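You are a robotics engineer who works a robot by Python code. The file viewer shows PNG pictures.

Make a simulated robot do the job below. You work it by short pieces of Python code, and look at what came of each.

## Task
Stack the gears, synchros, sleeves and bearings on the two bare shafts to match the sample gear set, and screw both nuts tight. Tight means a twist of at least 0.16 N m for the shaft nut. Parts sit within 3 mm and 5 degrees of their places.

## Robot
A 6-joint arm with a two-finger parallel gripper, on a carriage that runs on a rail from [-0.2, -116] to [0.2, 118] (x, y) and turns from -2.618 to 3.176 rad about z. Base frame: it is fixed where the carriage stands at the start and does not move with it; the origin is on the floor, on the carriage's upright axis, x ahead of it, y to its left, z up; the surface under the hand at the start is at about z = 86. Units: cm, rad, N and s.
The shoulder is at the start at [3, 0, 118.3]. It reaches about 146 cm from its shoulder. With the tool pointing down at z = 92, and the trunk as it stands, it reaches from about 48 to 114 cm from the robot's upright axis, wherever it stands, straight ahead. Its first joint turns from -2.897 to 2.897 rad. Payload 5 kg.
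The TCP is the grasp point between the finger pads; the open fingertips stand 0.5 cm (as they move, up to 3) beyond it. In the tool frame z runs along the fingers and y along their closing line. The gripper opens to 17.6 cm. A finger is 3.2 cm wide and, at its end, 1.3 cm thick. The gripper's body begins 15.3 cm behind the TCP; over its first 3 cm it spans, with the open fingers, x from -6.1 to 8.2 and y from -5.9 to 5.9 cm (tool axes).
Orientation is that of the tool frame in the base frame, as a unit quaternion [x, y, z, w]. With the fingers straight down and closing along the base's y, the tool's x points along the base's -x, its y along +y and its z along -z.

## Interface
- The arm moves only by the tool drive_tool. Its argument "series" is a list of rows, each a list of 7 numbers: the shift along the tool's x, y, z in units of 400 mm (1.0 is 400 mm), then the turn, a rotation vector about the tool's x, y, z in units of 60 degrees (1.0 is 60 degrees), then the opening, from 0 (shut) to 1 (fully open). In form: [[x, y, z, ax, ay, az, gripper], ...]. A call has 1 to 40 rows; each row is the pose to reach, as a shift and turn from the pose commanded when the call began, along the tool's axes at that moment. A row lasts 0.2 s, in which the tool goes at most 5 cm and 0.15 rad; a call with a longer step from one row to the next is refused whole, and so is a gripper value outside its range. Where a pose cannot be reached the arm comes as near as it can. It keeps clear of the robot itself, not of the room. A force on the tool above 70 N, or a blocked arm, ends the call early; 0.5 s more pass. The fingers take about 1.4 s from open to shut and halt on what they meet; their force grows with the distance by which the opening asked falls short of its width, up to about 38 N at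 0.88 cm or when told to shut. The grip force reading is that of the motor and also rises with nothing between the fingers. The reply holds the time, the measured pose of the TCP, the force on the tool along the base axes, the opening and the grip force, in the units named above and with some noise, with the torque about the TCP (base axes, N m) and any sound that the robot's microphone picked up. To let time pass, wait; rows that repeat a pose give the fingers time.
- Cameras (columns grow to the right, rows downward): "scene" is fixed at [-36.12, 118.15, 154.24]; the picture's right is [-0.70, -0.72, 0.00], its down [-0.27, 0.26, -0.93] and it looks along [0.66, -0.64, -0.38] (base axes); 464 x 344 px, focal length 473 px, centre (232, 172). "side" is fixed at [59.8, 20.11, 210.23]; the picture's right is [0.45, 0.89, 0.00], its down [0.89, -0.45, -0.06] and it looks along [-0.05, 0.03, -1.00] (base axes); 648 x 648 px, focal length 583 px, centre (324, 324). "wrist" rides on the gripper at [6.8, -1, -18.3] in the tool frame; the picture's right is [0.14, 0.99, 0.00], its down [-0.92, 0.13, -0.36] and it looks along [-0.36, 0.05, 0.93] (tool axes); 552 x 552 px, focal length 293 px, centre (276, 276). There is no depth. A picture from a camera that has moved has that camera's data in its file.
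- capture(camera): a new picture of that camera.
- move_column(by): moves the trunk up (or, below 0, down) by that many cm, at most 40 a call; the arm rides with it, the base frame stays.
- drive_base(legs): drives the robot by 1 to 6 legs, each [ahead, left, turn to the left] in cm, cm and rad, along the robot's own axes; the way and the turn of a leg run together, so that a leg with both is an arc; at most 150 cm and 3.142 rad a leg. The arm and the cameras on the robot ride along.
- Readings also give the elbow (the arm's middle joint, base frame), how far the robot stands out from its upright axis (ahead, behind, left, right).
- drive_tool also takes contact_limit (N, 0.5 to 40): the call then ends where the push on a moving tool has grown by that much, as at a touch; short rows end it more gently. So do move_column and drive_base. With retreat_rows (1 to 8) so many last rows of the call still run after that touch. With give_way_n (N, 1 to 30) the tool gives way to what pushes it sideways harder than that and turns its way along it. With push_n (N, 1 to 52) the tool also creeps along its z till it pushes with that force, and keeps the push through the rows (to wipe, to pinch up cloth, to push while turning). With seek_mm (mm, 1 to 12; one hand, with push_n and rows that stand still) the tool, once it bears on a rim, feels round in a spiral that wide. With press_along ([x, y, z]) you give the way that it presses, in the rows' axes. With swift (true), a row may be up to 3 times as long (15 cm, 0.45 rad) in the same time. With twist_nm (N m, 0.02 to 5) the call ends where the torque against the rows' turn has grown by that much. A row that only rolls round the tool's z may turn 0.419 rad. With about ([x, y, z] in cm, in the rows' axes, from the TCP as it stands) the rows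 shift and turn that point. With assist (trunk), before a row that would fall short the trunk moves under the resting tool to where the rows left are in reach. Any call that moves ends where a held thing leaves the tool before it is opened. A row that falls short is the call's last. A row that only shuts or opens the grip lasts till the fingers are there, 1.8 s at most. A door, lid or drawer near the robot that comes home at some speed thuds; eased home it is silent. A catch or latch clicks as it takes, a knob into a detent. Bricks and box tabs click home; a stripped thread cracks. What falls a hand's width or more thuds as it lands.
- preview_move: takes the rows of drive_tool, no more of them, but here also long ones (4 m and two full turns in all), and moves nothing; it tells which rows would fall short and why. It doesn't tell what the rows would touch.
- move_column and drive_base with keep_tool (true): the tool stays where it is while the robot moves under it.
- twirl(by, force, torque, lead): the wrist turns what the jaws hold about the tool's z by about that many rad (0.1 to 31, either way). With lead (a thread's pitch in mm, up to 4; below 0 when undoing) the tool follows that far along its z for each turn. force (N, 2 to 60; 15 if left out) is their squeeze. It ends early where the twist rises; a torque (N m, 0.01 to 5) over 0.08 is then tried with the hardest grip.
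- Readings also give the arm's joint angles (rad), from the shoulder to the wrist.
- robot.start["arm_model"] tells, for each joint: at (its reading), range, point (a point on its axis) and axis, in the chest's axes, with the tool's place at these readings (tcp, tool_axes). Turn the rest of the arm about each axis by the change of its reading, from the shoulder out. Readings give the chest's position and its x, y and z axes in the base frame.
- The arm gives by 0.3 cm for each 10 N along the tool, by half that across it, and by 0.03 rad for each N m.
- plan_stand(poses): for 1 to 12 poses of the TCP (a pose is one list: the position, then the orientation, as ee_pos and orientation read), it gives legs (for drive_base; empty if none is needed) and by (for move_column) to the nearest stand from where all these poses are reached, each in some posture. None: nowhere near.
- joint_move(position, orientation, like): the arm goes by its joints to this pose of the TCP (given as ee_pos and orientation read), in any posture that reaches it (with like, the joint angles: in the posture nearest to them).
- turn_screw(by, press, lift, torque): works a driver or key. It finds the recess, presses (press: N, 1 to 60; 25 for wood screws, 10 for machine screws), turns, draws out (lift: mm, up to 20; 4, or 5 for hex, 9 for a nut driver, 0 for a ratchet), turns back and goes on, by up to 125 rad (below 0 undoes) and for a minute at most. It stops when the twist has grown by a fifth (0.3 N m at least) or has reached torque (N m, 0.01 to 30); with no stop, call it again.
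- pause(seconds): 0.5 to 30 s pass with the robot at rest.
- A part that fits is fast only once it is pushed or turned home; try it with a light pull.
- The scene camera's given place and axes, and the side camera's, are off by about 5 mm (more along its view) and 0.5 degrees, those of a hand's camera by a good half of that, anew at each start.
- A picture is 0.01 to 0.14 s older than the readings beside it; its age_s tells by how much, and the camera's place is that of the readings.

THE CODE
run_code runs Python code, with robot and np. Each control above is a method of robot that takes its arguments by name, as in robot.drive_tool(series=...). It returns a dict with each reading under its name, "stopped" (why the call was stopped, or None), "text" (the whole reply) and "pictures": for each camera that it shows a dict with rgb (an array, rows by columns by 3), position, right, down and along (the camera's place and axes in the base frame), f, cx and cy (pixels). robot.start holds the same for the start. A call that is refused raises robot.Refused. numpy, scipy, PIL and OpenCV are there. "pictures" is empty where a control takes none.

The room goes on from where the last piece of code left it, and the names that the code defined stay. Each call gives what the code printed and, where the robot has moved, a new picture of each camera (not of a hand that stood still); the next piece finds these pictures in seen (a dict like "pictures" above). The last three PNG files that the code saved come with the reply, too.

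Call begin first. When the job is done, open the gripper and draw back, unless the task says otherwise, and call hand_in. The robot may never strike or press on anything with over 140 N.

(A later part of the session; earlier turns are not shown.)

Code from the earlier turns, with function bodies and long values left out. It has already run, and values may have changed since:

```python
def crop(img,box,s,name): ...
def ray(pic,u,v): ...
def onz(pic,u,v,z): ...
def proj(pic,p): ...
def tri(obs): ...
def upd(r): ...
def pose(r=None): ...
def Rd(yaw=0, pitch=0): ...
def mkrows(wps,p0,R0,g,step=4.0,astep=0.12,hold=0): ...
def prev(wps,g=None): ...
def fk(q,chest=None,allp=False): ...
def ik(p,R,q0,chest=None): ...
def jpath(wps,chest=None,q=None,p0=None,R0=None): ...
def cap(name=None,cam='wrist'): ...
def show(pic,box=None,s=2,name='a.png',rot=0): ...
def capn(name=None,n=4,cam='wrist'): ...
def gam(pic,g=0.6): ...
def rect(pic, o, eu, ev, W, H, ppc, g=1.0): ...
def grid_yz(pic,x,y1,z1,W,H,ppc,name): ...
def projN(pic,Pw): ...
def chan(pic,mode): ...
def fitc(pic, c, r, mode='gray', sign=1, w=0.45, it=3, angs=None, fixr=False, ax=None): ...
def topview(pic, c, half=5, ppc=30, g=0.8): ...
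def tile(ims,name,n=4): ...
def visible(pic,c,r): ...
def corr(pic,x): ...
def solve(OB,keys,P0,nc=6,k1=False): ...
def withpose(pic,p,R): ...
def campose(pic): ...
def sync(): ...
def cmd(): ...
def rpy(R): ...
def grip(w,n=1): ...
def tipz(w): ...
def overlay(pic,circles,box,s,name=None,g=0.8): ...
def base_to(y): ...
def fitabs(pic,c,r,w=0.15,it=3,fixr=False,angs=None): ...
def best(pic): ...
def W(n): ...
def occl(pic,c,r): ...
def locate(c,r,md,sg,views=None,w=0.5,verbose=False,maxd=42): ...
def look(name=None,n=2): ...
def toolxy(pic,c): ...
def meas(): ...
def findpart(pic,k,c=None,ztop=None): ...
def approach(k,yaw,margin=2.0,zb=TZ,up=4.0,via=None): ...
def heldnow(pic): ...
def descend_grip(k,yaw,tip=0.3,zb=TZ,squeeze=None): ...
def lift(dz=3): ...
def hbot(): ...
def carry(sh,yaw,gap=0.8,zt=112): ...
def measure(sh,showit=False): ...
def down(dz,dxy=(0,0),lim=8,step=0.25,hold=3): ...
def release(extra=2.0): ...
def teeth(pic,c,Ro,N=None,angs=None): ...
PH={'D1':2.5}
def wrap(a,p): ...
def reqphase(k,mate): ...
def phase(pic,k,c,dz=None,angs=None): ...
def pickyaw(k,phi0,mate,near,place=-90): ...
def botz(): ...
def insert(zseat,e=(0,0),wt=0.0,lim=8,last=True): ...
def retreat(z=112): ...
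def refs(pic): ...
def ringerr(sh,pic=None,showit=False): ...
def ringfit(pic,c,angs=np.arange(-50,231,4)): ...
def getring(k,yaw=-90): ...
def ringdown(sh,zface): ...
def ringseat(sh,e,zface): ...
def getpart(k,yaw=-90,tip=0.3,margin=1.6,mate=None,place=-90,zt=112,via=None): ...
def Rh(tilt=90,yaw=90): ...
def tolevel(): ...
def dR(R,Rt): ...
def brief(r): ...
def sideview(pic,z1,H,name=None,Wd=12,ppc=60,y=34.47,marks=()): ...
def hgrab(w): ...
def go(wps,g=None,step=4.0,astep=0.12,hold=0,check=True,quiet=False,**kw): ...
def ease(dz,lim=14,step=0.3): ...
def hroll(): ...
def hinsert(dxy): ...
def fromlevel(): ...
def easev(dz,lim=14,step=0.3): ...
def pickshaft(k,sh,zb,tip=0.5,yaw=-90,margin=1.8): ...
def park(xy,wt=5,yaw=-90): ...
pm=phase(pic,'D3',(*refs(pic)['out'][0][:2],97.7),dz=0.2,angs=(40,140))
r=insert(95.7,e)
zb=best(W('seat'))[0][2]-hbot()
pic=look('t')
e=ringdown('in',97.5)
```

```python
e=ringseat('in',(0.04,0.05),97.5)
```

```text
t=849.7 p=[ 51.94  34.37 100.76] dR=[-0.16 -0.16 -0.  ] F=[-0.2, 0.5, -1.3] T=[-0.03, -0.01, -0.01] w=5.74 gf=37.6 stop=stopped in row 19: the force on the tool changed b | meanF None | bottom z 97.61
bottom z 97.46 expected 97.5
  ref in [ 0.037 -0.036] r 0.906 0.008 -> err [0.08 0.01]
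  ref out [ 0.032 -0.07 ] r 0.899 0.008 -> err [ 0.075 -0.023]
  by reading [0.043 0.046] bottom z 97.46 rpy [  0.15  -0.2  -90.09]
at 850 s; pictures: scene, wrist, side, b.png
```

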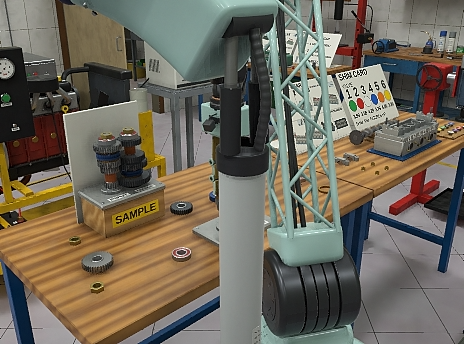

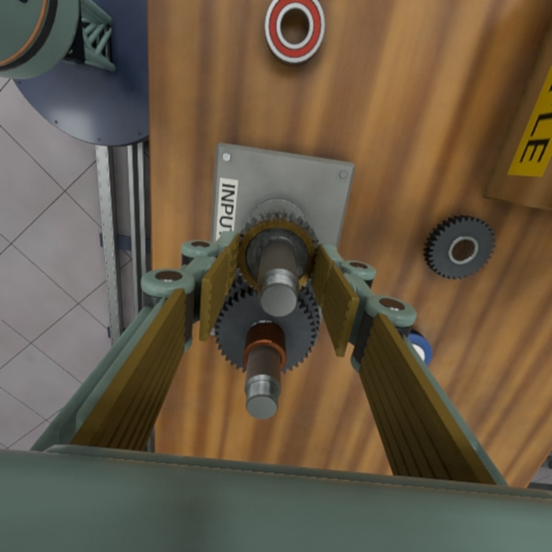

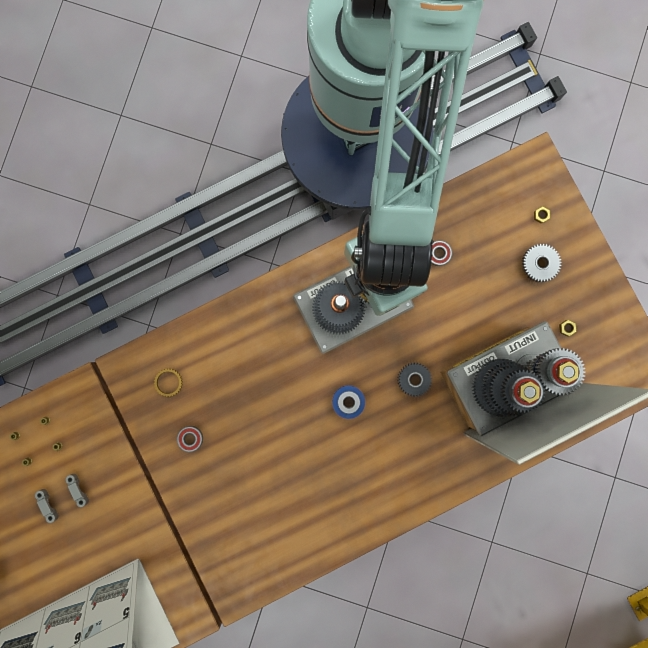

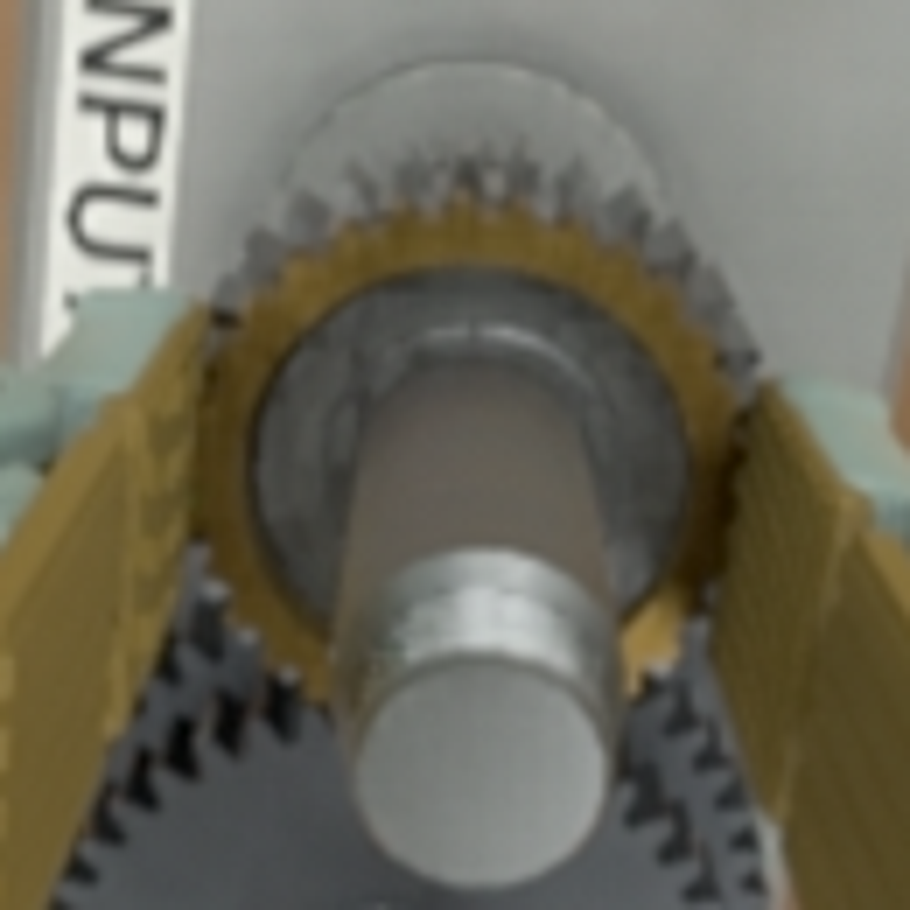

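```python
release(2.0);retreat()
getpart('hubB',tip=0.5,margin=1.8,via=[((62,24,112),Rd(-90))])
carry('in',-90)
e,pic,g=measure('in',True)
assert np.linalg.norm(e)<0.3
r=insert(97.9,e,wt=6)
show(gam(W('seat'),0.8),(190,170,360,340),5,'b.png')
```

```text
t=850.5 p=[ 51.94  34.37 100.76] dR=[-0.16 -0.16 -0.  ] F=[0.3, 0.4, -0.2] T=[0.02, 0.01, 0.01] w=6.09 gf=0.1 stop=None
t=851.4 p=[ 51.94  34.37 100.76] dR=[-0.16 -0.16 -0.  ] F=[-0.3, 0.0, 0.0] T=[0.0, 0.01, 0.03] w=7.75 gf=0.0 stop=None
t=854.5 p=[ 52.    34.18 111.89] dR=[ 0.05 -0.01  0.05] F=[0.0, 0.6, 0.1] T=[0.02, 0.04, 0.02] w=7.75 gf=0.0 stop=None | err [ 0.01 -0.12 -0.11] | meanF None
hubB seen [70.35 20.42 88.25] r 1.24 res 0.01 1.0 tool [70.17 20.39 94.15] cmd [70.25 20.35 94.25]
t=860.2 p=[70.36 20.41 89.37] dR=[-0.08 -0.08 -0.08] F=[-0.6, -0.3, 0.5] T=[0.0, -0.01, 0.01] w=8.77 gf=0.1 stop=None | err [ 0.01 -0.01  0.02] | meanF [-0.51, 0.28, 0.14]
before grip: part-tool [-0.02 -0.01 -1.  ] tool z err -0.1
t=861.4 p=[70.35 20.4  89.38] dR=[-0.08 -0.08 -0.08] F=[-1.3, 0.1, -0.3] T=[-0.02, 0.03, 0.02] w=6.75 gf=37.6 stop=None
held at (tool) [-0.01  0.02  1.  ] 1.26 0.01
t=863.1 p=[70.46 20.57 92.29] dR=[-0.08 -0.08 -0.16] F=[1.1, -0.1, -4.1] T=[0.03, 0.06, 0.01] w=6.75 gf=38.0 stop=None | err [ 0.11  0.15 -0.06] | meanF [-0.24, -0.01, -3.96]
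mean force [-0.24, -0.01, -3.96]
now held at [-0.07 -0.05  1.  ] r 1.27 res 0.009
held [-0.   -0.01  1.  ] r 1.23 | ref shift [0.   0.02] r 0.89 0.01 | err vis [-0.09  0.03] err read [-0.09  0.01] | z 109.3 rpy [  0.02  -0.06 -90.09]
t=870.9 p=[ 52.18  34.45 107.4 ] dR=[ 0.  0. -0.] F=[1.0, 0.1, -4.1] T=[0.01, -0.01, 0.0] w=6.75 gf=37.7 stop=None | meanF [-0.07, -0.17, -4.25] | bottom z 104.0
t=873.7 p=[ 52.01  34.56 105.46] dR=[ 0.  0. -0.] F=[-0.5, 0.3, -3.8] T=[0.02, 0.05, -0.01] w=6.75 gf=37.8 stop=None | meanF [0.13, 0.49, -4.27] | bottom z 102.06
t=875.9 p=[ 52.16  34.52 101.95] dR=[ 0.  0. -0.] F=[0.0, -0.5, -4.3] T=[0.0, 0.0, -0.01] w=6.75 gf=37.8 stop=None | meanF [-0.05, 0.19, -4.36] | bottom z 98.55
t=878.1 p=[ 52.    34.54 101.33] dR=[ 0.    0.   -0.16] F=[0.7, 0.3, -2.8] T=[0.02, 0.03, -0.01] w=6.75 gf=37.4 stop=stopped in row 9: the force on the tool changed by as | meanF None | bottom z 97.93
SEAT bottom z 97.81 expected 97.9 stopped True
at 878 s; pictures: scene, wrist, side, a.png, b.png
```

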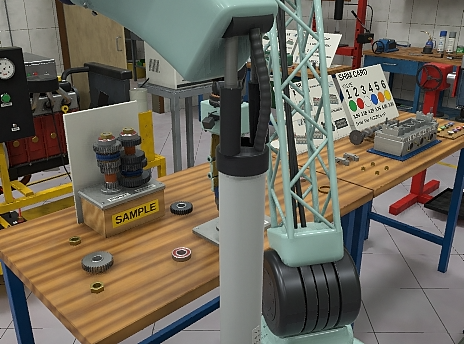

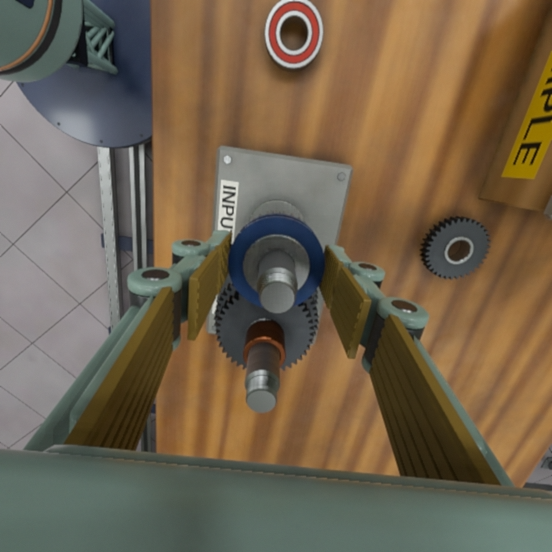

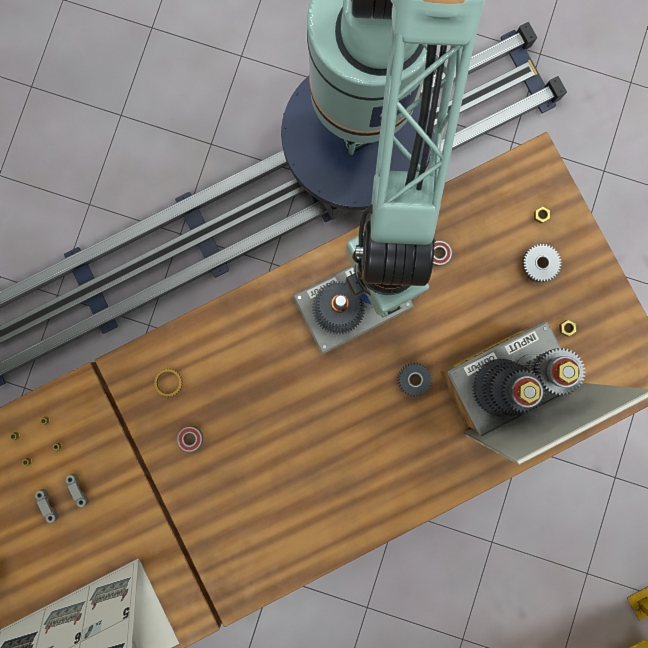

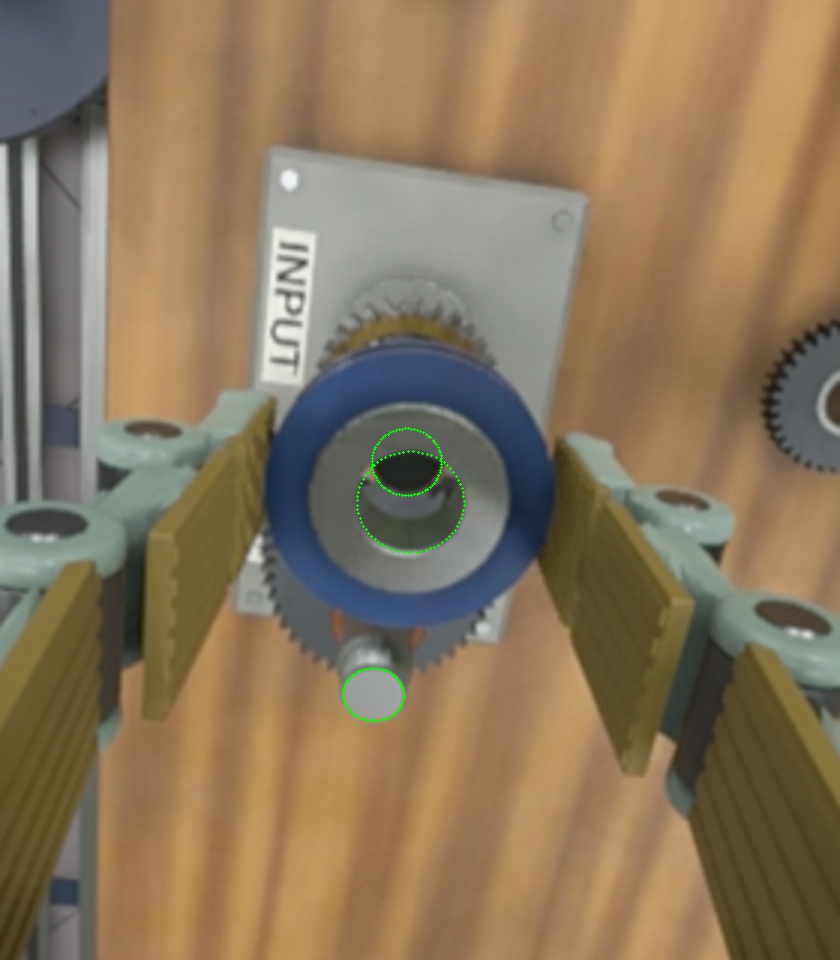

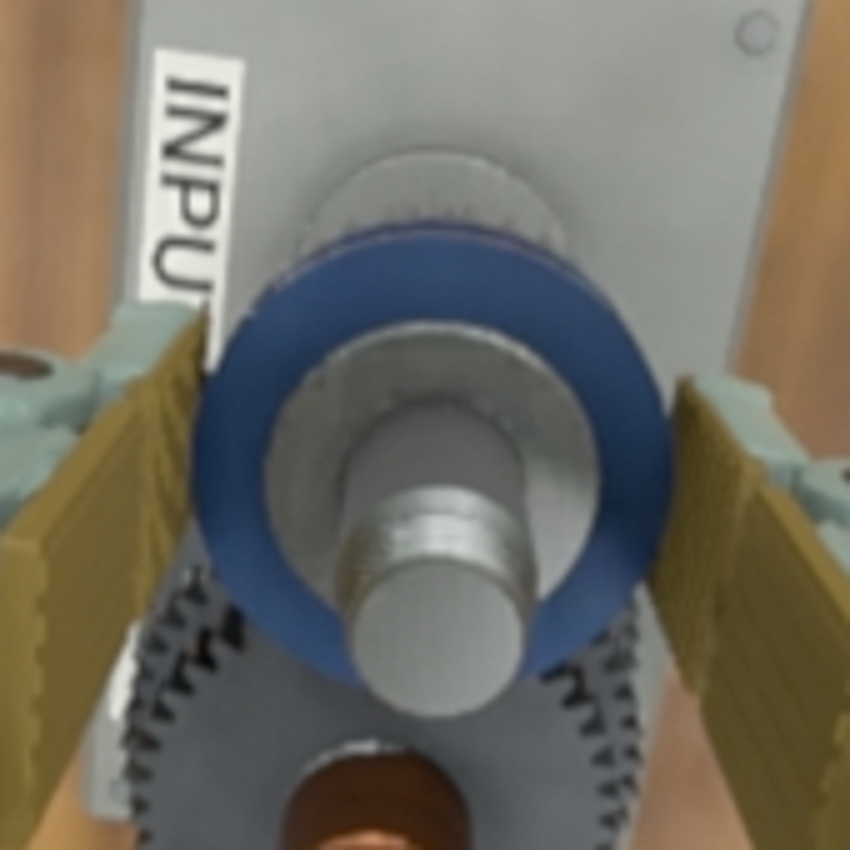

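```python
release(2.0);retreat()
getring('ringC')
e=ringdown('in',99.87)
e=ringseat('in',np.clip(e-(0.03,0.0),-0.15,0.15),99.87)
```

```text
t=878.7 p=[ 52.01  34.53 101.33] dR=[ 0.    0.   -0.16] F=[-0.2, 0.1, -0.2] T=[-0.02, 0.01, 0.0] w=7.03 gf=0.1 stop=None
t=879.7 p=[ 51.97  34.56 101.31] dR=[ 0.    0.   -0.16] F=[0.1, 0.0, 0.5] T=[-0.02, 0.01, -0.01] w=8.72 gf=0.1 stop=None
t=882.7 p=[ 52.17  34.45 112.13] dR=[-0.08 -0.07 -0.05] F=[0.4, -0.3, -0.3] T=[0.02, 0.02, 0.01] w=8.72 gf=0.2 stop=None | err [ 0.2  -0.07  0.13] | meanF None
ringC seen [ 49.49 -11.52  86.65] r 2.35 res 0.008 0.92 tool [ 49.37 -11.64  92.58] cmd [ 49.45 -11.66  92.7 ]
t=888.9 p=[ 49.59 -11.49  89.33] dR=[-0.    0.16 -0.  ] F=[-0.7, -0.1, -0.7] T=[0.01, 0.0, -0.04] w=7.62 gf=0.1 stop=None | err [0.1  0.03 0.21] | meanF [0.18, -0.02, 0.02]
before grip: part-tool [-0.13 -0.09 -2.59] tool z err 0.12
t=890.1 p=[ 49.58 -11.49  89.34] dR=[-0.    0.16 -0.  ] F=[-0.9, 0.0, 0.2] T=[0.0, 0.03, 0.01] w=5.76 gf=38.3 stop=None
held at (tool) [-0.08 -0.01  2.6 ] 2.37 0.008
t=891.8 p=[ 49.51 -11.4   92.17] dR=[ 0.08  0.08 -0.  ] F=[-0.6, 0.1, -1.6] T=[-0.01, -0.01, 0.0] w=5.76 gf=37.9 stop=None | err [0.02 0.12 0.05] | meanF [-0.17, 0.26, -0.32]
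mean force [-0.17, 0.26, -0.32]
now held at [-0.07  0.    2.6 ] r 2.37 res 0.001
t=901.1 p=[ 52.21  34.56 104.56] dR=[ 0.08  0.08 -0.  ] F=[0.3, -0.6, -0.8] T=[-0.02, -0.02, -0.04] w=5.76 gf=38.2 stop=None | meanF [-0.17, -0.13, -0.68] | bottom z 101.16
  ref in [0.103 0.093] r 0.95 0.014 -> err [-0.1    0.137]
  ref out [0.12  0.016] r 0.896 0.01 -> err [-0.082  0.059]
  by reading [-0.202  0.043] bottom z 100.99 rpy [ -0.09   0.04 -90.05]
t=906.3 p=[ 51.87  34.54 103.27] dR=[ 0.08  0.08 -0.  ] F=[0.1, 0.1, -0.6] T=[0.04, 0.02, 0.01] w=5.76 gf=37.3 stop=stopped in row 23: the force on the tool changed by as | meanF None | bottom z 99.87
bottom z 99.77 expected 99.87
  ref in [-0.059 -0.017] r 0.913 0.016 -> err [0.07  0.019]
  ref out [-0.061 -0.064] r 0.896 0.01 -> err [ 0.068 -0.027]
  by reading [0.129 0.036] bottom z 99.77 rpy [ -0.11   0.06 -90.07]
at 906 s; pictures: scene, wrist, side, a.png, b.png
```

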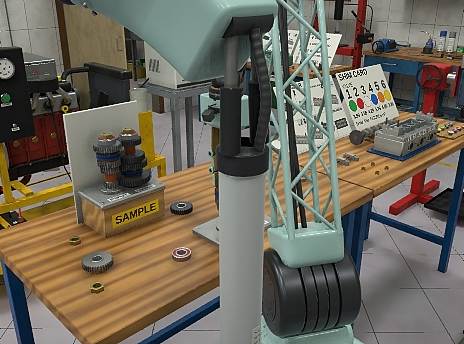

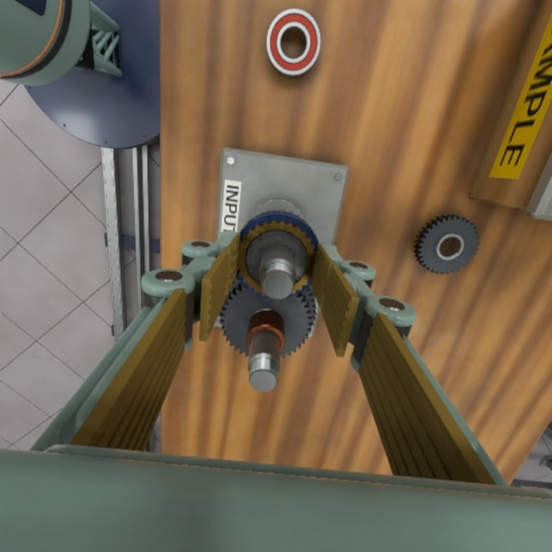

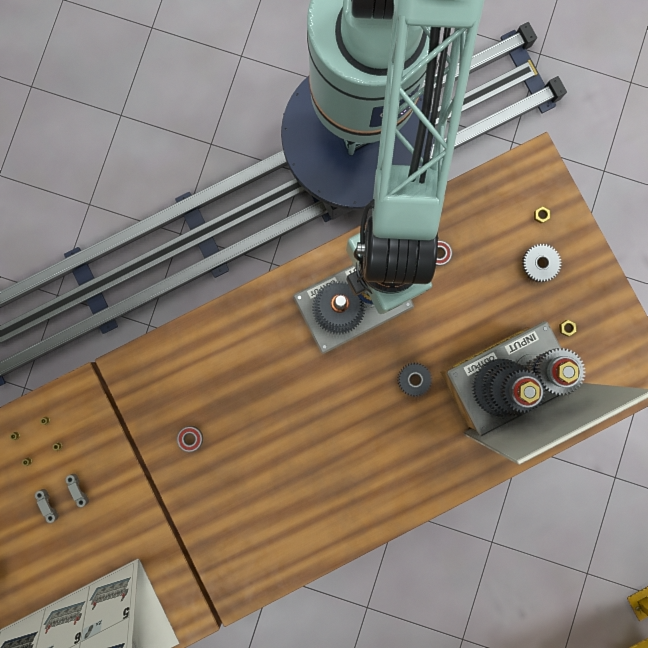

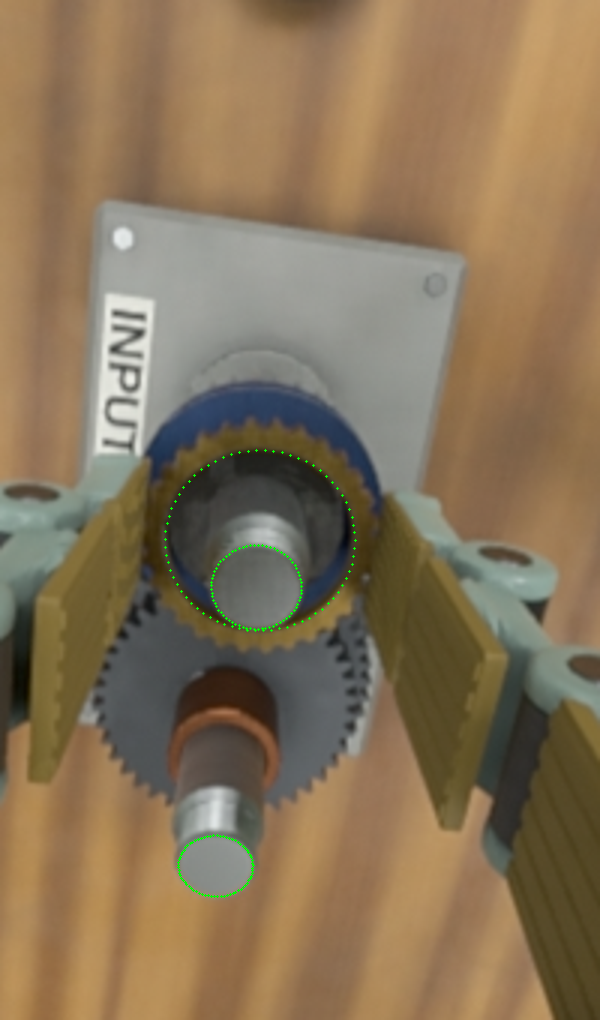

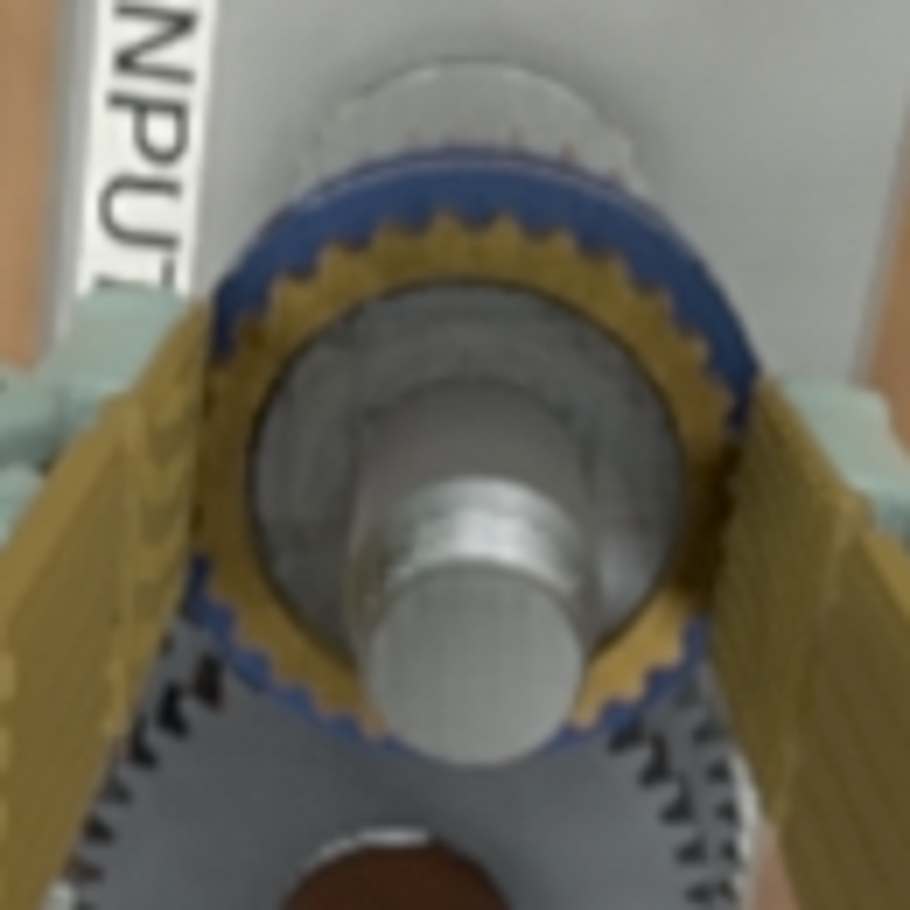

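```python
release(2.0);retreat()
getpart('D4',margin=1.4)
carry('out',-90)
e,pic,g=measure('out',True)
assert np.linalg.norm(e)<0.3
r=insert(100.5,e,wt=5)
```

```text
t=907.1 p=[ 51.87  34.54 103.27] dR=[-0.    0.16 -0.  ] F=[0.0, 0.3, 1.1] T=[-0.05, -0.01, -0.01] w=6.11 gf=0.4 stop=None
t=907.9 p=[ 51.87  34.54 103.27] dR=[ 0.08  0.08 -0.  ] F=[-0.2, 0.4, 0.3] T=[0.02, 0.0, -0.01] w=7.78 gf=0.0 stop=None
t=910.6 p=[ 51.93  34.65 111.99] dR=[ 0.01 -0.05  0.02] F=[-0.2, -0.3, 0.1] T=[0.04, -0.02, 0.0] w=7.78 gf=0.2 stop=None | err [ 0.05  0.08 -0.01] | meanF None
D4 seen [72.46 34.82 87.85] r 1.26 res 0.009 1.0 tool [72.52 35.07 93.46] cmd [72.5  35.1  93.83]
phase (34, np.float64(3.4940242292558636), np.float64(10.1))
t=915.9 p=[72.6  34.96 89.33] dR=[ 0.08  0.08 -0.  ] F=[-0.2, -0.8, -0.2] T=[0.0, 0.03, -0.01] w=8.57 gf=0.2 stop=None | err [0.14 0.14 0.14] | meanF [-0.06, -0.33, -0.11]
before grip: part-tool [-0.09 -0.11 -1.36] tool z err 0.01
t=917.1 p=[72.58 34.96 89.34] dR=[ 0.08  0.08 -0.  ] F=[-0.9, -0.2, 0.1] T=[0.04, -0.06, 0.01] w=6.58 gf=37.8 stop=None
held at (tool) [-0.12 -0.03  1.37] 1.26 0.01
t=918.8 p=[72.65 34.97 92.47] dR=[ 0.08  0.08 -0.  ] F=[0.3, -0.9, -3.8] T=[0.06, -0.01, 0.0] w=6.58 gf=37.3 stop=None | err [0.19 0.15 0.28] | meanF [0.16, -0.09, -3.81]
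mean force [0.16, -0.09, -3.81]
now held at [-0.18 -0.04  1.37] r 1.27 res 0.009
held [-0.14  0.03  1.37] r 1.24 | ref shift [0.02 0.02] r 0.91 0.0 | err vis [-0.07  0.11] err read [-0.09  0.09] | z 109.22 rpy [ -0.08   0.04 -90.07]
t=926.7 p=[ 52.09  27.42 107.44] dR=[ 0.08  0.08 -0.  ] F=[0.5, -0.4, -3.1] T=[0.01, -0.01, 0.02] w=6.58 gf=37.1 stop=None | meanF [-0.14, -0.31, -3.76] | bottom z 104.07
t=929.5 p=[ 52.09  27.58 105.76] dR=[ 0.08  0.24 -0.  ] F=[-0.5, -1.3, -3.6] T=[-0.04, 0.0, -0.03] w=6.58 gf=37.1 stop=None | meanF [-0.93, -1.77, -3.78] | bottom z 102.39
t=930.9 p=[ 52.18  27.53 104.71] dR=[ 0.08  0.24 -0.  ] F=[-2.0, -0.6, -4.2] T=[-0.04, 0.08, 0.02] w=6.58 gf=37.9 stop=None | meanF [-2.41, -1.03, -3.45] | bottom z 101.34
t=933.8 p=[ 52.13  27.53 103.86] dR=[ 0.08  0.08 -0.  ] F=[-0.6, 0.2, -3.5] T=[-0.02, 0.01, 0.03] w=6.58 gf=38.1 stop=stopped in row 12: the force on the tool changed by  | meanF None | bottom z 100.49
SEAT bottom z 100.41 expected 100.5 stopped True
at 934 s; pictures: scene, wrist, side, a.png
```

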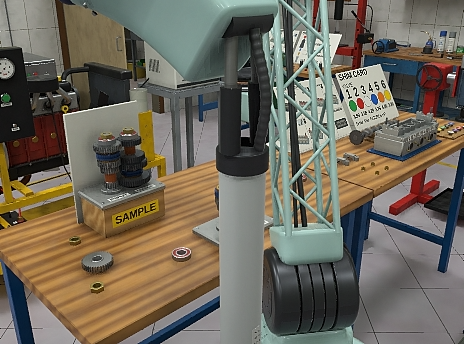

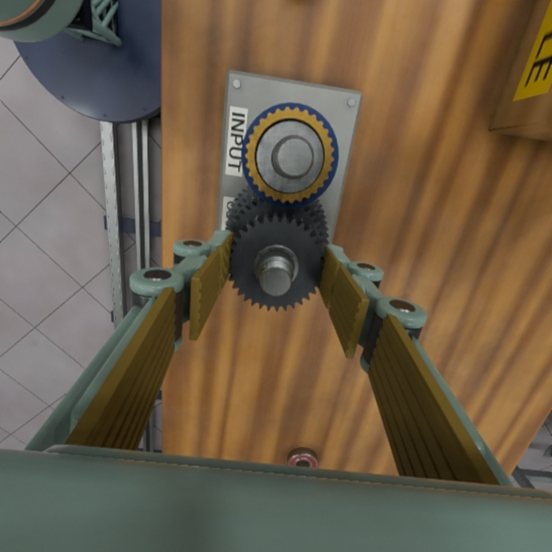

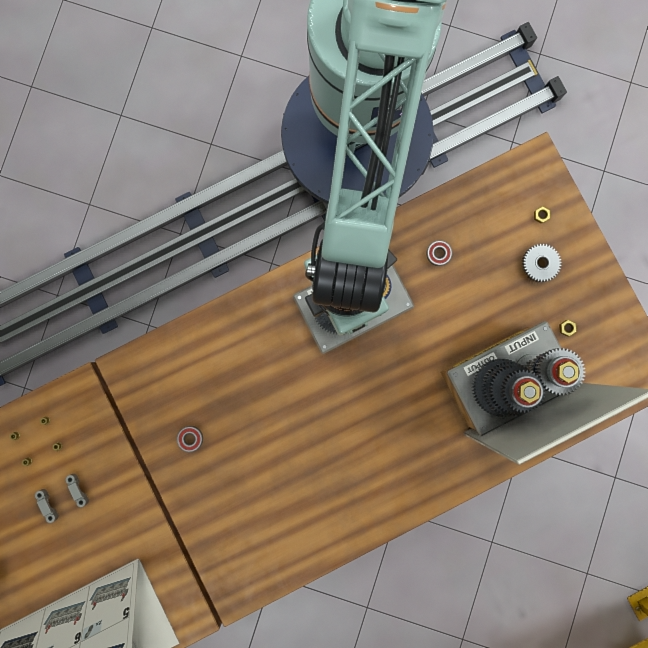

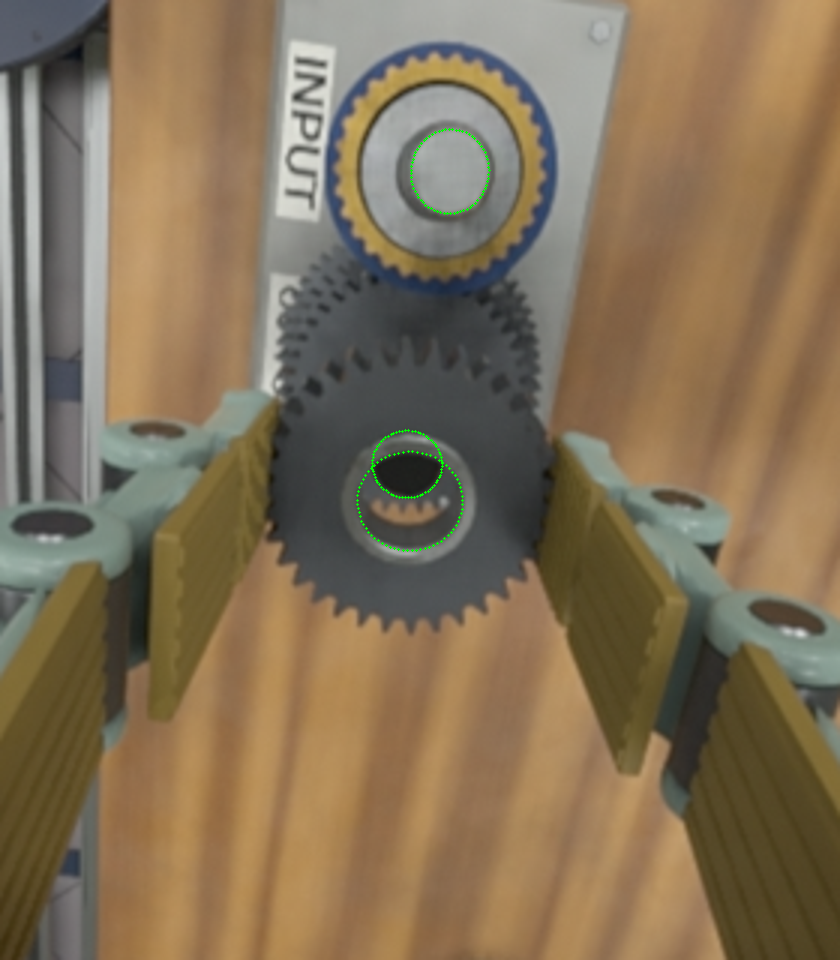

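```python
release(2.0);retreat()
getpart('L4',mate='D4',tip=0.5,via=[((56,62,112),Rd(-90))])
go([((58,68,95),None)],step=2,quiet=True)
carry('in',-90)
e,pic,g=measure('in',True)
assert np.linalg.norm(e)<0.3
r=insert(100.27,e,wt=6)
```

```text
t=934.7 p=[ 52.12  27.45 103.81] dR=[ 0.08  0.08 -0.  ] F=[-0.8, -0.4, -0.5] T=[0.01, 0.04, 0.01] w=6.9 gf=0.0 stop=None
t=935.5 p=[ 52.12  27.45 103.8 ] dR=[ 0.08  0.08 -0.  ] F=[0.2, -0.2, 0.2] T=[-0.01, -0.02, 0.03] w=8.53 gf=0.0 stop=None
t=938.3 p=[ 52.09  27.53 112.18] dR=[ 0.03  0.01 -0.03] F=[-0.9, -0.1, 0.3] T=[0.01, -0.01, -0.03] w=8.53 gf=0.1 stop=None | err [0.06 0.09 0.18] | meanF None
L4 seen [63.02 70.01 88.05] r 1.25 res 0.01 1.0 tool [62.88 69.93 93.89] cmd [63.   70.   93.96]
phase (38, np.float64(-2.9955698183201642), np.float64(26.6))
pick yaw -94.6061797184597
t=945.5 p=[62.91 70.1  89.43] dR=[0.   0.   0.31] F=[-0.1, 0.5, 1.3] T=[0.03, 0.01, 0.0] w=9.6 gf=0.1 stop=None | err [-0.11  0.09  0.09] | meanF [-0.01, -0.25, -0.05]
before grip: part-tool [ 0.03 -0.06 -1.26] tool z err -0.03
t=946.7 p=[62.92 70.1  89.43] dR=[0.   0.   0.31] F=[0.0, 0.1, 0.3] T=[0.05, -0.01, -0.03] w=7.41 gf=37.6 stop=None
held at (tool) [-0.06  0.01  1.26] 1.25 0.01
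t=948.4 p=[62.73 70.06 92.52] dR=[0.   0.   0.31] F=[-1.1, -0.3, -4.8] T=[-0.01, -0.05, -0.05] w=7.41 gf=37.9 stop=None | err [-0.29  0.05  0.18] | meanF [-0.31, -0.09, -4.76]
mean force [-0.31, -0.09, -4.76]
now held at [-0.06 -0.01  1.26] r 1.27 res 0.01
held [-0.05  0.02  1.26] r 1.24 | ref shift [-0.02  0.04] r 0.91 0.01 | err vis [-0.07 -0.04] err read [-0.05 -0.08] | z 109.61 rpy [  0.29   0.1  -89.97]
t=958.3 p=[ 51.98  34.57 107.55] dR=[ 0.16 -0.32  0.08] F=[0.6, -0.3, -4.7] T=[0.0, 0.02, 0.01] w=7.41 gf=37.6 stop=None | meanF [-0.13, 0.02, -5.21] | bottom z 104.09
t=961.1 p=[ 52.03  34.52 105.67] dR=[ 0.16 -0.32  0.08] F=[0.0, -0.5, -5.2] T=[0.02, 0.0, -0.01] w=7.41 gf=37.4 stop=None | meanF [-0.27, -0.16, -5.13] | bottom z 102.21
t=962.5 p=[ 52.    34.6  104.43] dR=[ 0.08 -0.4   0.08] F=[3.6, -1.2, -5.4] T=[-0.02, -0.02, -0.02] w=7.41 gf=37.6 stop=None | meanF [3.61, -1.39, -4.62] | bottom z 100.97
t=965.6 p=[ 52.05  34.55 103.84] dR=[ 0.16 -0.32  0.08] F=[-0.6, 0.3, -4.8] T=[0.01, 0.01, 0.03] w=7.41 gf=37.4 stop=stopped in row 13: the force on the tool changed by a | meanF None | bottom z 100.38
SEAT bottom z 100.27 expected 100.27 stopped True
at 966 s; pictures: scene, wrist, side, a.png
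```

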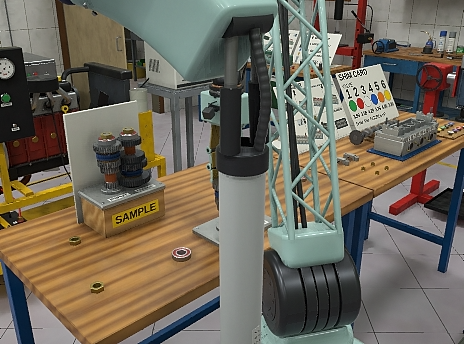

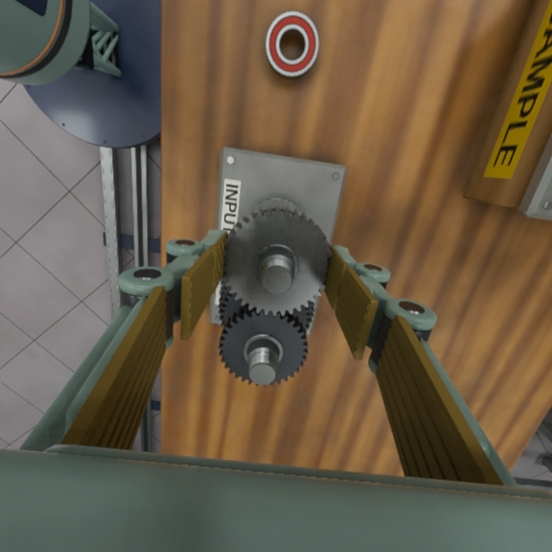

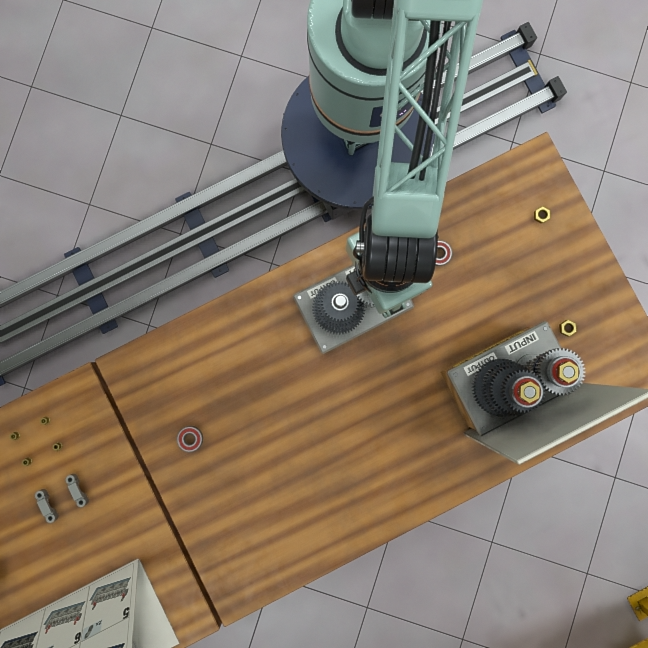

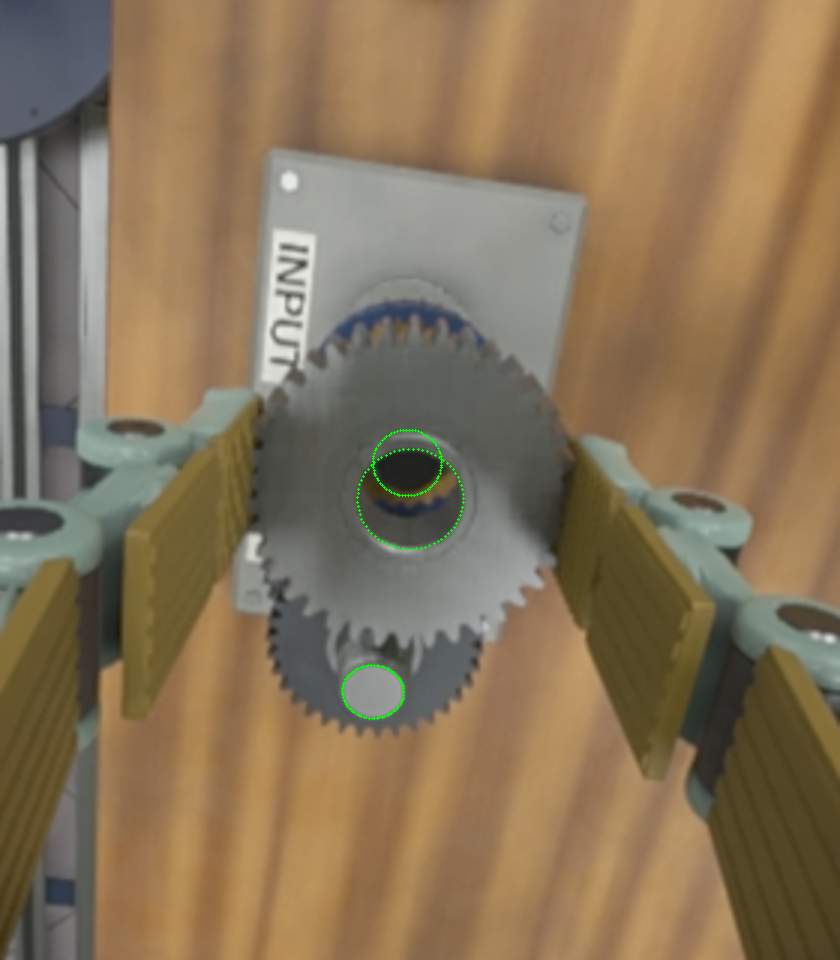

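```python
show(gam(W('seat'),0.7),(200,220,350,390),6,'b.png')
release(2.0);retreat()
getpart('brgB',tip=0.3,margin=1.8)
carry('in',-90)
e,pic,g=measure('in',True)
assert np.linalg.norm(e)<0.3
r=insert(102.47,e)
```

```text
t=966.5 p=[ 52.06  34.56 103.84] dR=[ 0.16 -0.16  0.08] F=[0.0, -0.5, 0.7] T=[0.03, 0.02, -0.02] w=7.65 gf=0.0 stop=None
t=967.3 p=[ 52.05  34.56 103.84] dR=[ 0.16 -0.16  0.08] F=[0.5, 0.5, -1.0] T=[0.0, 0.0, 0.0] w=9.42 gf=0.1 stop=None
t=970.1 p=[ 51.92  34.62 112.2 ] dR=[-0.12 -0.21  0.02] F=[0.3, -0.1, -1.0] T=[0.0, 0.04, 0.0] w=9.42 gf=0.1 stop=None | err [-0.11  0.06  0.2 ] | meanF None
brgB seen [51.25 51.95 87.35] r 2.19 res 0.009 1.0 tool [51.2  51.71 93.34] cmd [51.13 51.82 93.42]
t=975.3 p=[51.19 51.93 89.28] dR=[-0.32  0.16  0.16] F=[0.1, 0.5, 0.4] T=[0.02, -0.01, 0.03] w=6.95 gf=0.0 stop=None | err [-0.06 -0.02  0.06] | meanF [-0.06, 0.16, -0.19]
before grip: part-tool [ 0.06 -0.02 -1.8 ] tool z err -0.08
t=976.5 p=[51.19 51.94 89.3 ] dR=[-0.32  0.16  0.16] F=[0.1, 0.0, 0.1] T=[0.01, 0.01, 0.0] w=5.14 gf=37.8 stop=None
held at (tool) [-0.01 -0.03  1.82] 2.19 0.009
t=978.2 p=[51.12 52.03 92.21] dR=[-0.16  0.16  0.16] F=[-0.3, -0.5, -1.9] T=[-0.01, 0.0, 0.02] w=5.14 gf=36.8 stop=None | err [-0.13  0.08 -0.01] | meanF [-0.5, -0.06, -1.41]
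mean force [-0.5, -0.06, -1.41]
now held at [-0.06 -0.05  1.82] r 2.19 res 0.01
held [-0.03 -0.05  1.82] r 2.19 | ref shift [0.02 0.06] r 0.91 0.01 | err vis [ 0.04 -0.09] err read [ 0.02 -0.15] | z 109.36 rpy [ -0.16  -0.33 -89.92]
t=986.8 p=[ 52.04  34.53 107.43] dR=[-0.32  0.16  0.16] F=[-0.6, 0.3, -1.8] T=[-0.02, 0.01, 0.0] w=5.14 gf=38.0 stop=None | meanF [0.12, -0.41, -1.83] | bottom z 104.11
t=988.6 p=[ 51.93  34.48 106.79] dR=[-0.16 -0.16  0.16] F=[0.6, 0.1, 0.4] T=[-0.01, -0.02, -0.01] w=5.14 gf=38.1 stop=stopped in row 6: the force on the tool changed by a | meanF None | bottom z 103.47
t=990.0 p=[ 52.07  34.5  106.61] dR=[0.08 0.08 0.08] F=[-1.2, 1.9, -1.4] T=[0.07, 0.05, 0.0] w=5.14 gf=37.6 stop=None | meanF [-1.75, 2.76, -0.99] | bottom z 103.29
t=993.2 p=[ 52.08  34.57 105.94] dR=[-0.08  0.08 -0.  ] F=[0.1, -0.5, -0.2] T=[-0.04, -0.01, -0.01] w=5.14 gf=37.7 stop=stopped in row 14: the force on the tool changed b | meanF None | bottom z 102.62
SEAT bottom z 102.47 expected 102.47 stopped True
at 993 s; pictures: scene, wrist, side, b.png, a.png
```

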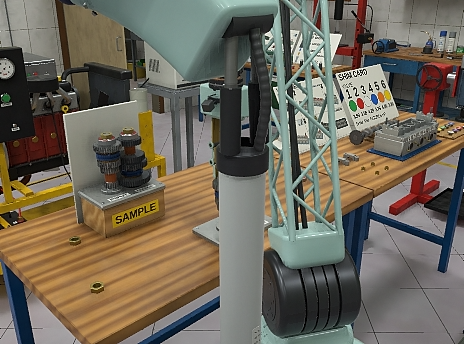

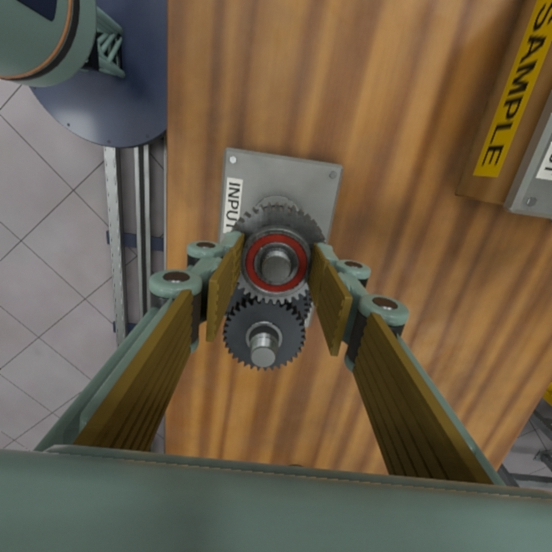

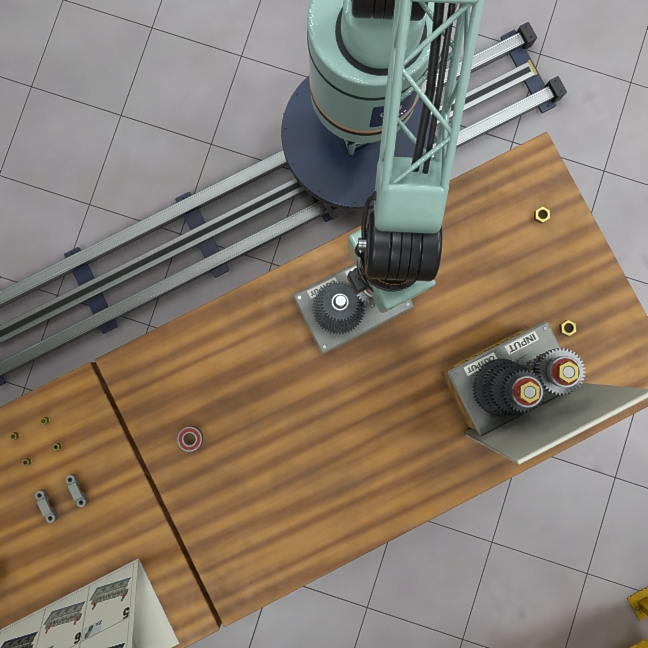

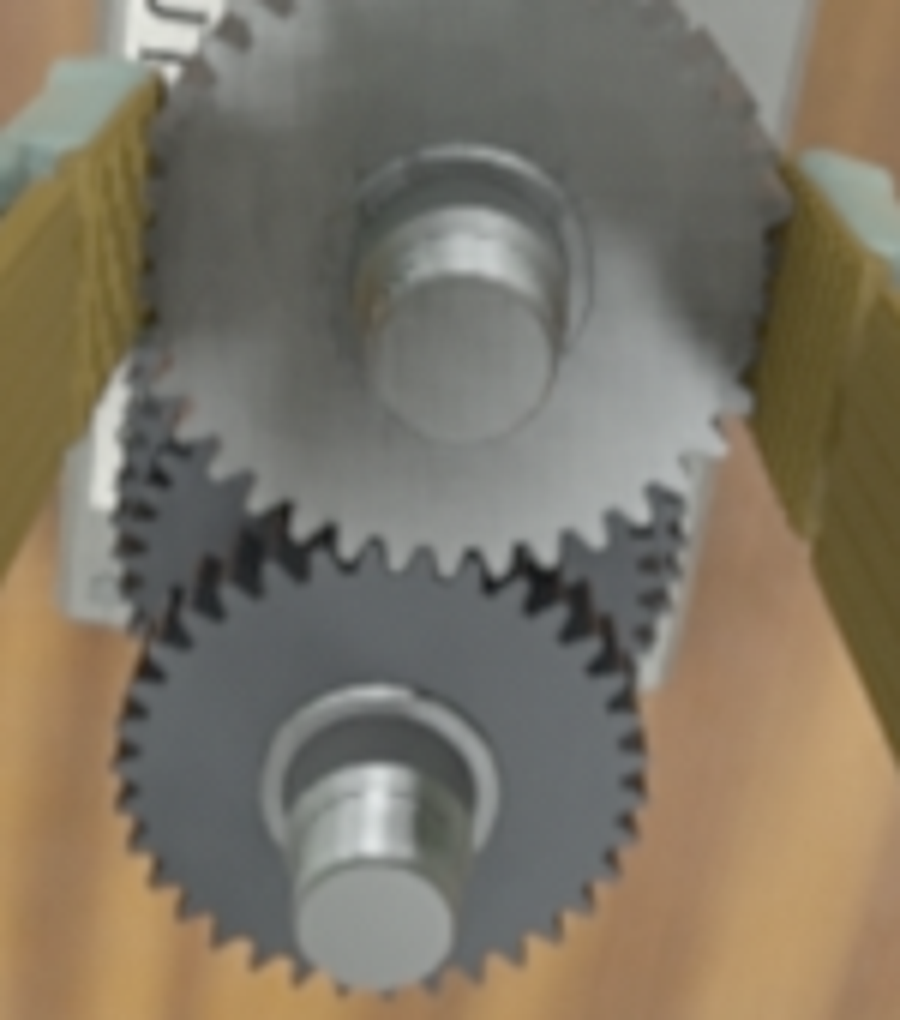

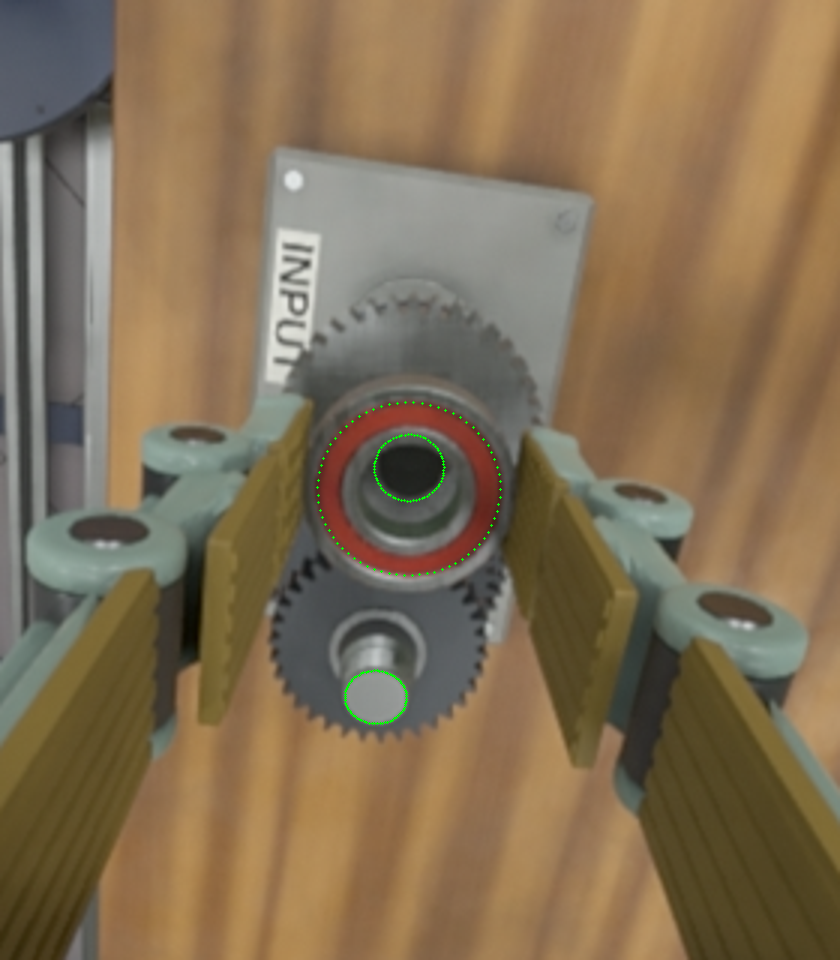

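```python
release(2.0);retreat()
getpart('brgA',tip=0.3,margin=1.8)
carry('out',-90)
e,pic,g=measure('out',True)
assert np.linalg.norm(e)<0.3
r=insert(102.47,e)
```

```text
t=993.9 p=[ 52.05  34.61 105.92] dR=[-0.16 -0.   -0.  ] F=[0.2, 0.6, 0.1] T=[0.03, -0.01, -0.01] w=5.42 gf=0.2 stop=None
t=994.6 p=[ 52.05  34.61 105.92] dR=[-0.16 -0.   -0.  ] F=[0.0, 0.0, -0.3] T=[0.0, -0.01, 0.04] w=7.17 gf=0.1 stop=None
t=997.2 p=[ 51.99  34.57 111.87] dR=[ 0.03  0.02 -0.04] F=[0.6, 0.6, 0.4] T=[0.02, 0.02, 0.02] w=7.17 gf=0.0 stop=None | err [-0.05 -0.02 -0.13] | meanF None
brgA seen [ 62.16 -12.54  87.35] r 2.18 res 0.01 1.0 tool [ 62.32 -13.02  92.96] cmd [ 62.09 -12.69  93.42]
t=1003.8 p=[ 62.11 -12.26  89.27] dR=[-0.08  0.08 -0.  ] F=[-0.1, 0.5, -0.1] T=[-0.02, -0.01, 0.02] w=7.02 gf=0.0 stop=None | err [-0.05  0.28  0.05] | meanF [-0.21, -0.22, -0.45]
before grip: part-tool [ 0.   -0.19 -1.78] tool z err -0.09
t=1004.9 p=[ 62.11 -12.26  89.28] dR=[-0.08  0.08 -0.  ] F=[-0.1, -0.8, 0.5] T=[-0.02, -0.02, 0.0] w=5.14 gf=37.6 stop=None
held at (tool) [-0.19 -0.    1.78] 2.18 0.01
t=1006.6 p=[ 61.97 -12.51  92.26] dR=[-0.08  0.08 -0.  ] F=[-0.1, 0.5, -1.0] T=[0.0, -0.01, -0.01] w=5.14 gf=37.5 stop=None | err [-0.19  0.03  0.04] | meanF [-0.14, 0.36, -1.67]
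mean force [-0.14, 0.36, -1.67]
now held at [-0.16 -0.    1.78] r 2.18 res 0.01
held [-0.2  -0.01  1.78] r 2.18 | ref shift [0.17 0.14] r 0.95 0.015 | err vis [ 0.28 -0.08] err read [ 0.12 -0.21] | z 109.2 rpy [  0.01  -0.17 -89.99]
t=1015.9 p=[ 52.03  27.53 107.42] dR=[-0.16 -0.    0.08] F=[0.2, -0.1, -1.6] T=[-0.03, 0.0, -0.03] w=5.14 gf=37.5 stop=None | meanF [0.17, -0.06, -1.6] | bottom z 104.14
t=1017.7 p=[ 52.03  27.58 106.44] dR=[0.   0.   0.08] F=[-0.2, 0.4, -0.6] T=[0.02, 0.01, -0.01] w=5.14 gf=37.1 stop=None | meanF [-0.18, 0.45, -1.74] | bottom z 103.16
t=1020.6 p=[ 51.95  27.44 105.87] dR=[-0.16 -0.    0.08] F=[0.5, 0.1, 0.5] T=[-0.03, -0.03, -0.04] w=5.14 gf=37.4 stop=stopped in row 12: the force on the tool changed by | meanF None | bottom z 102.59
SEAT bottom z 102.46 expected 102.47 stopped True
at 1021 s; pictures: scene, wrist, side, a.png
```

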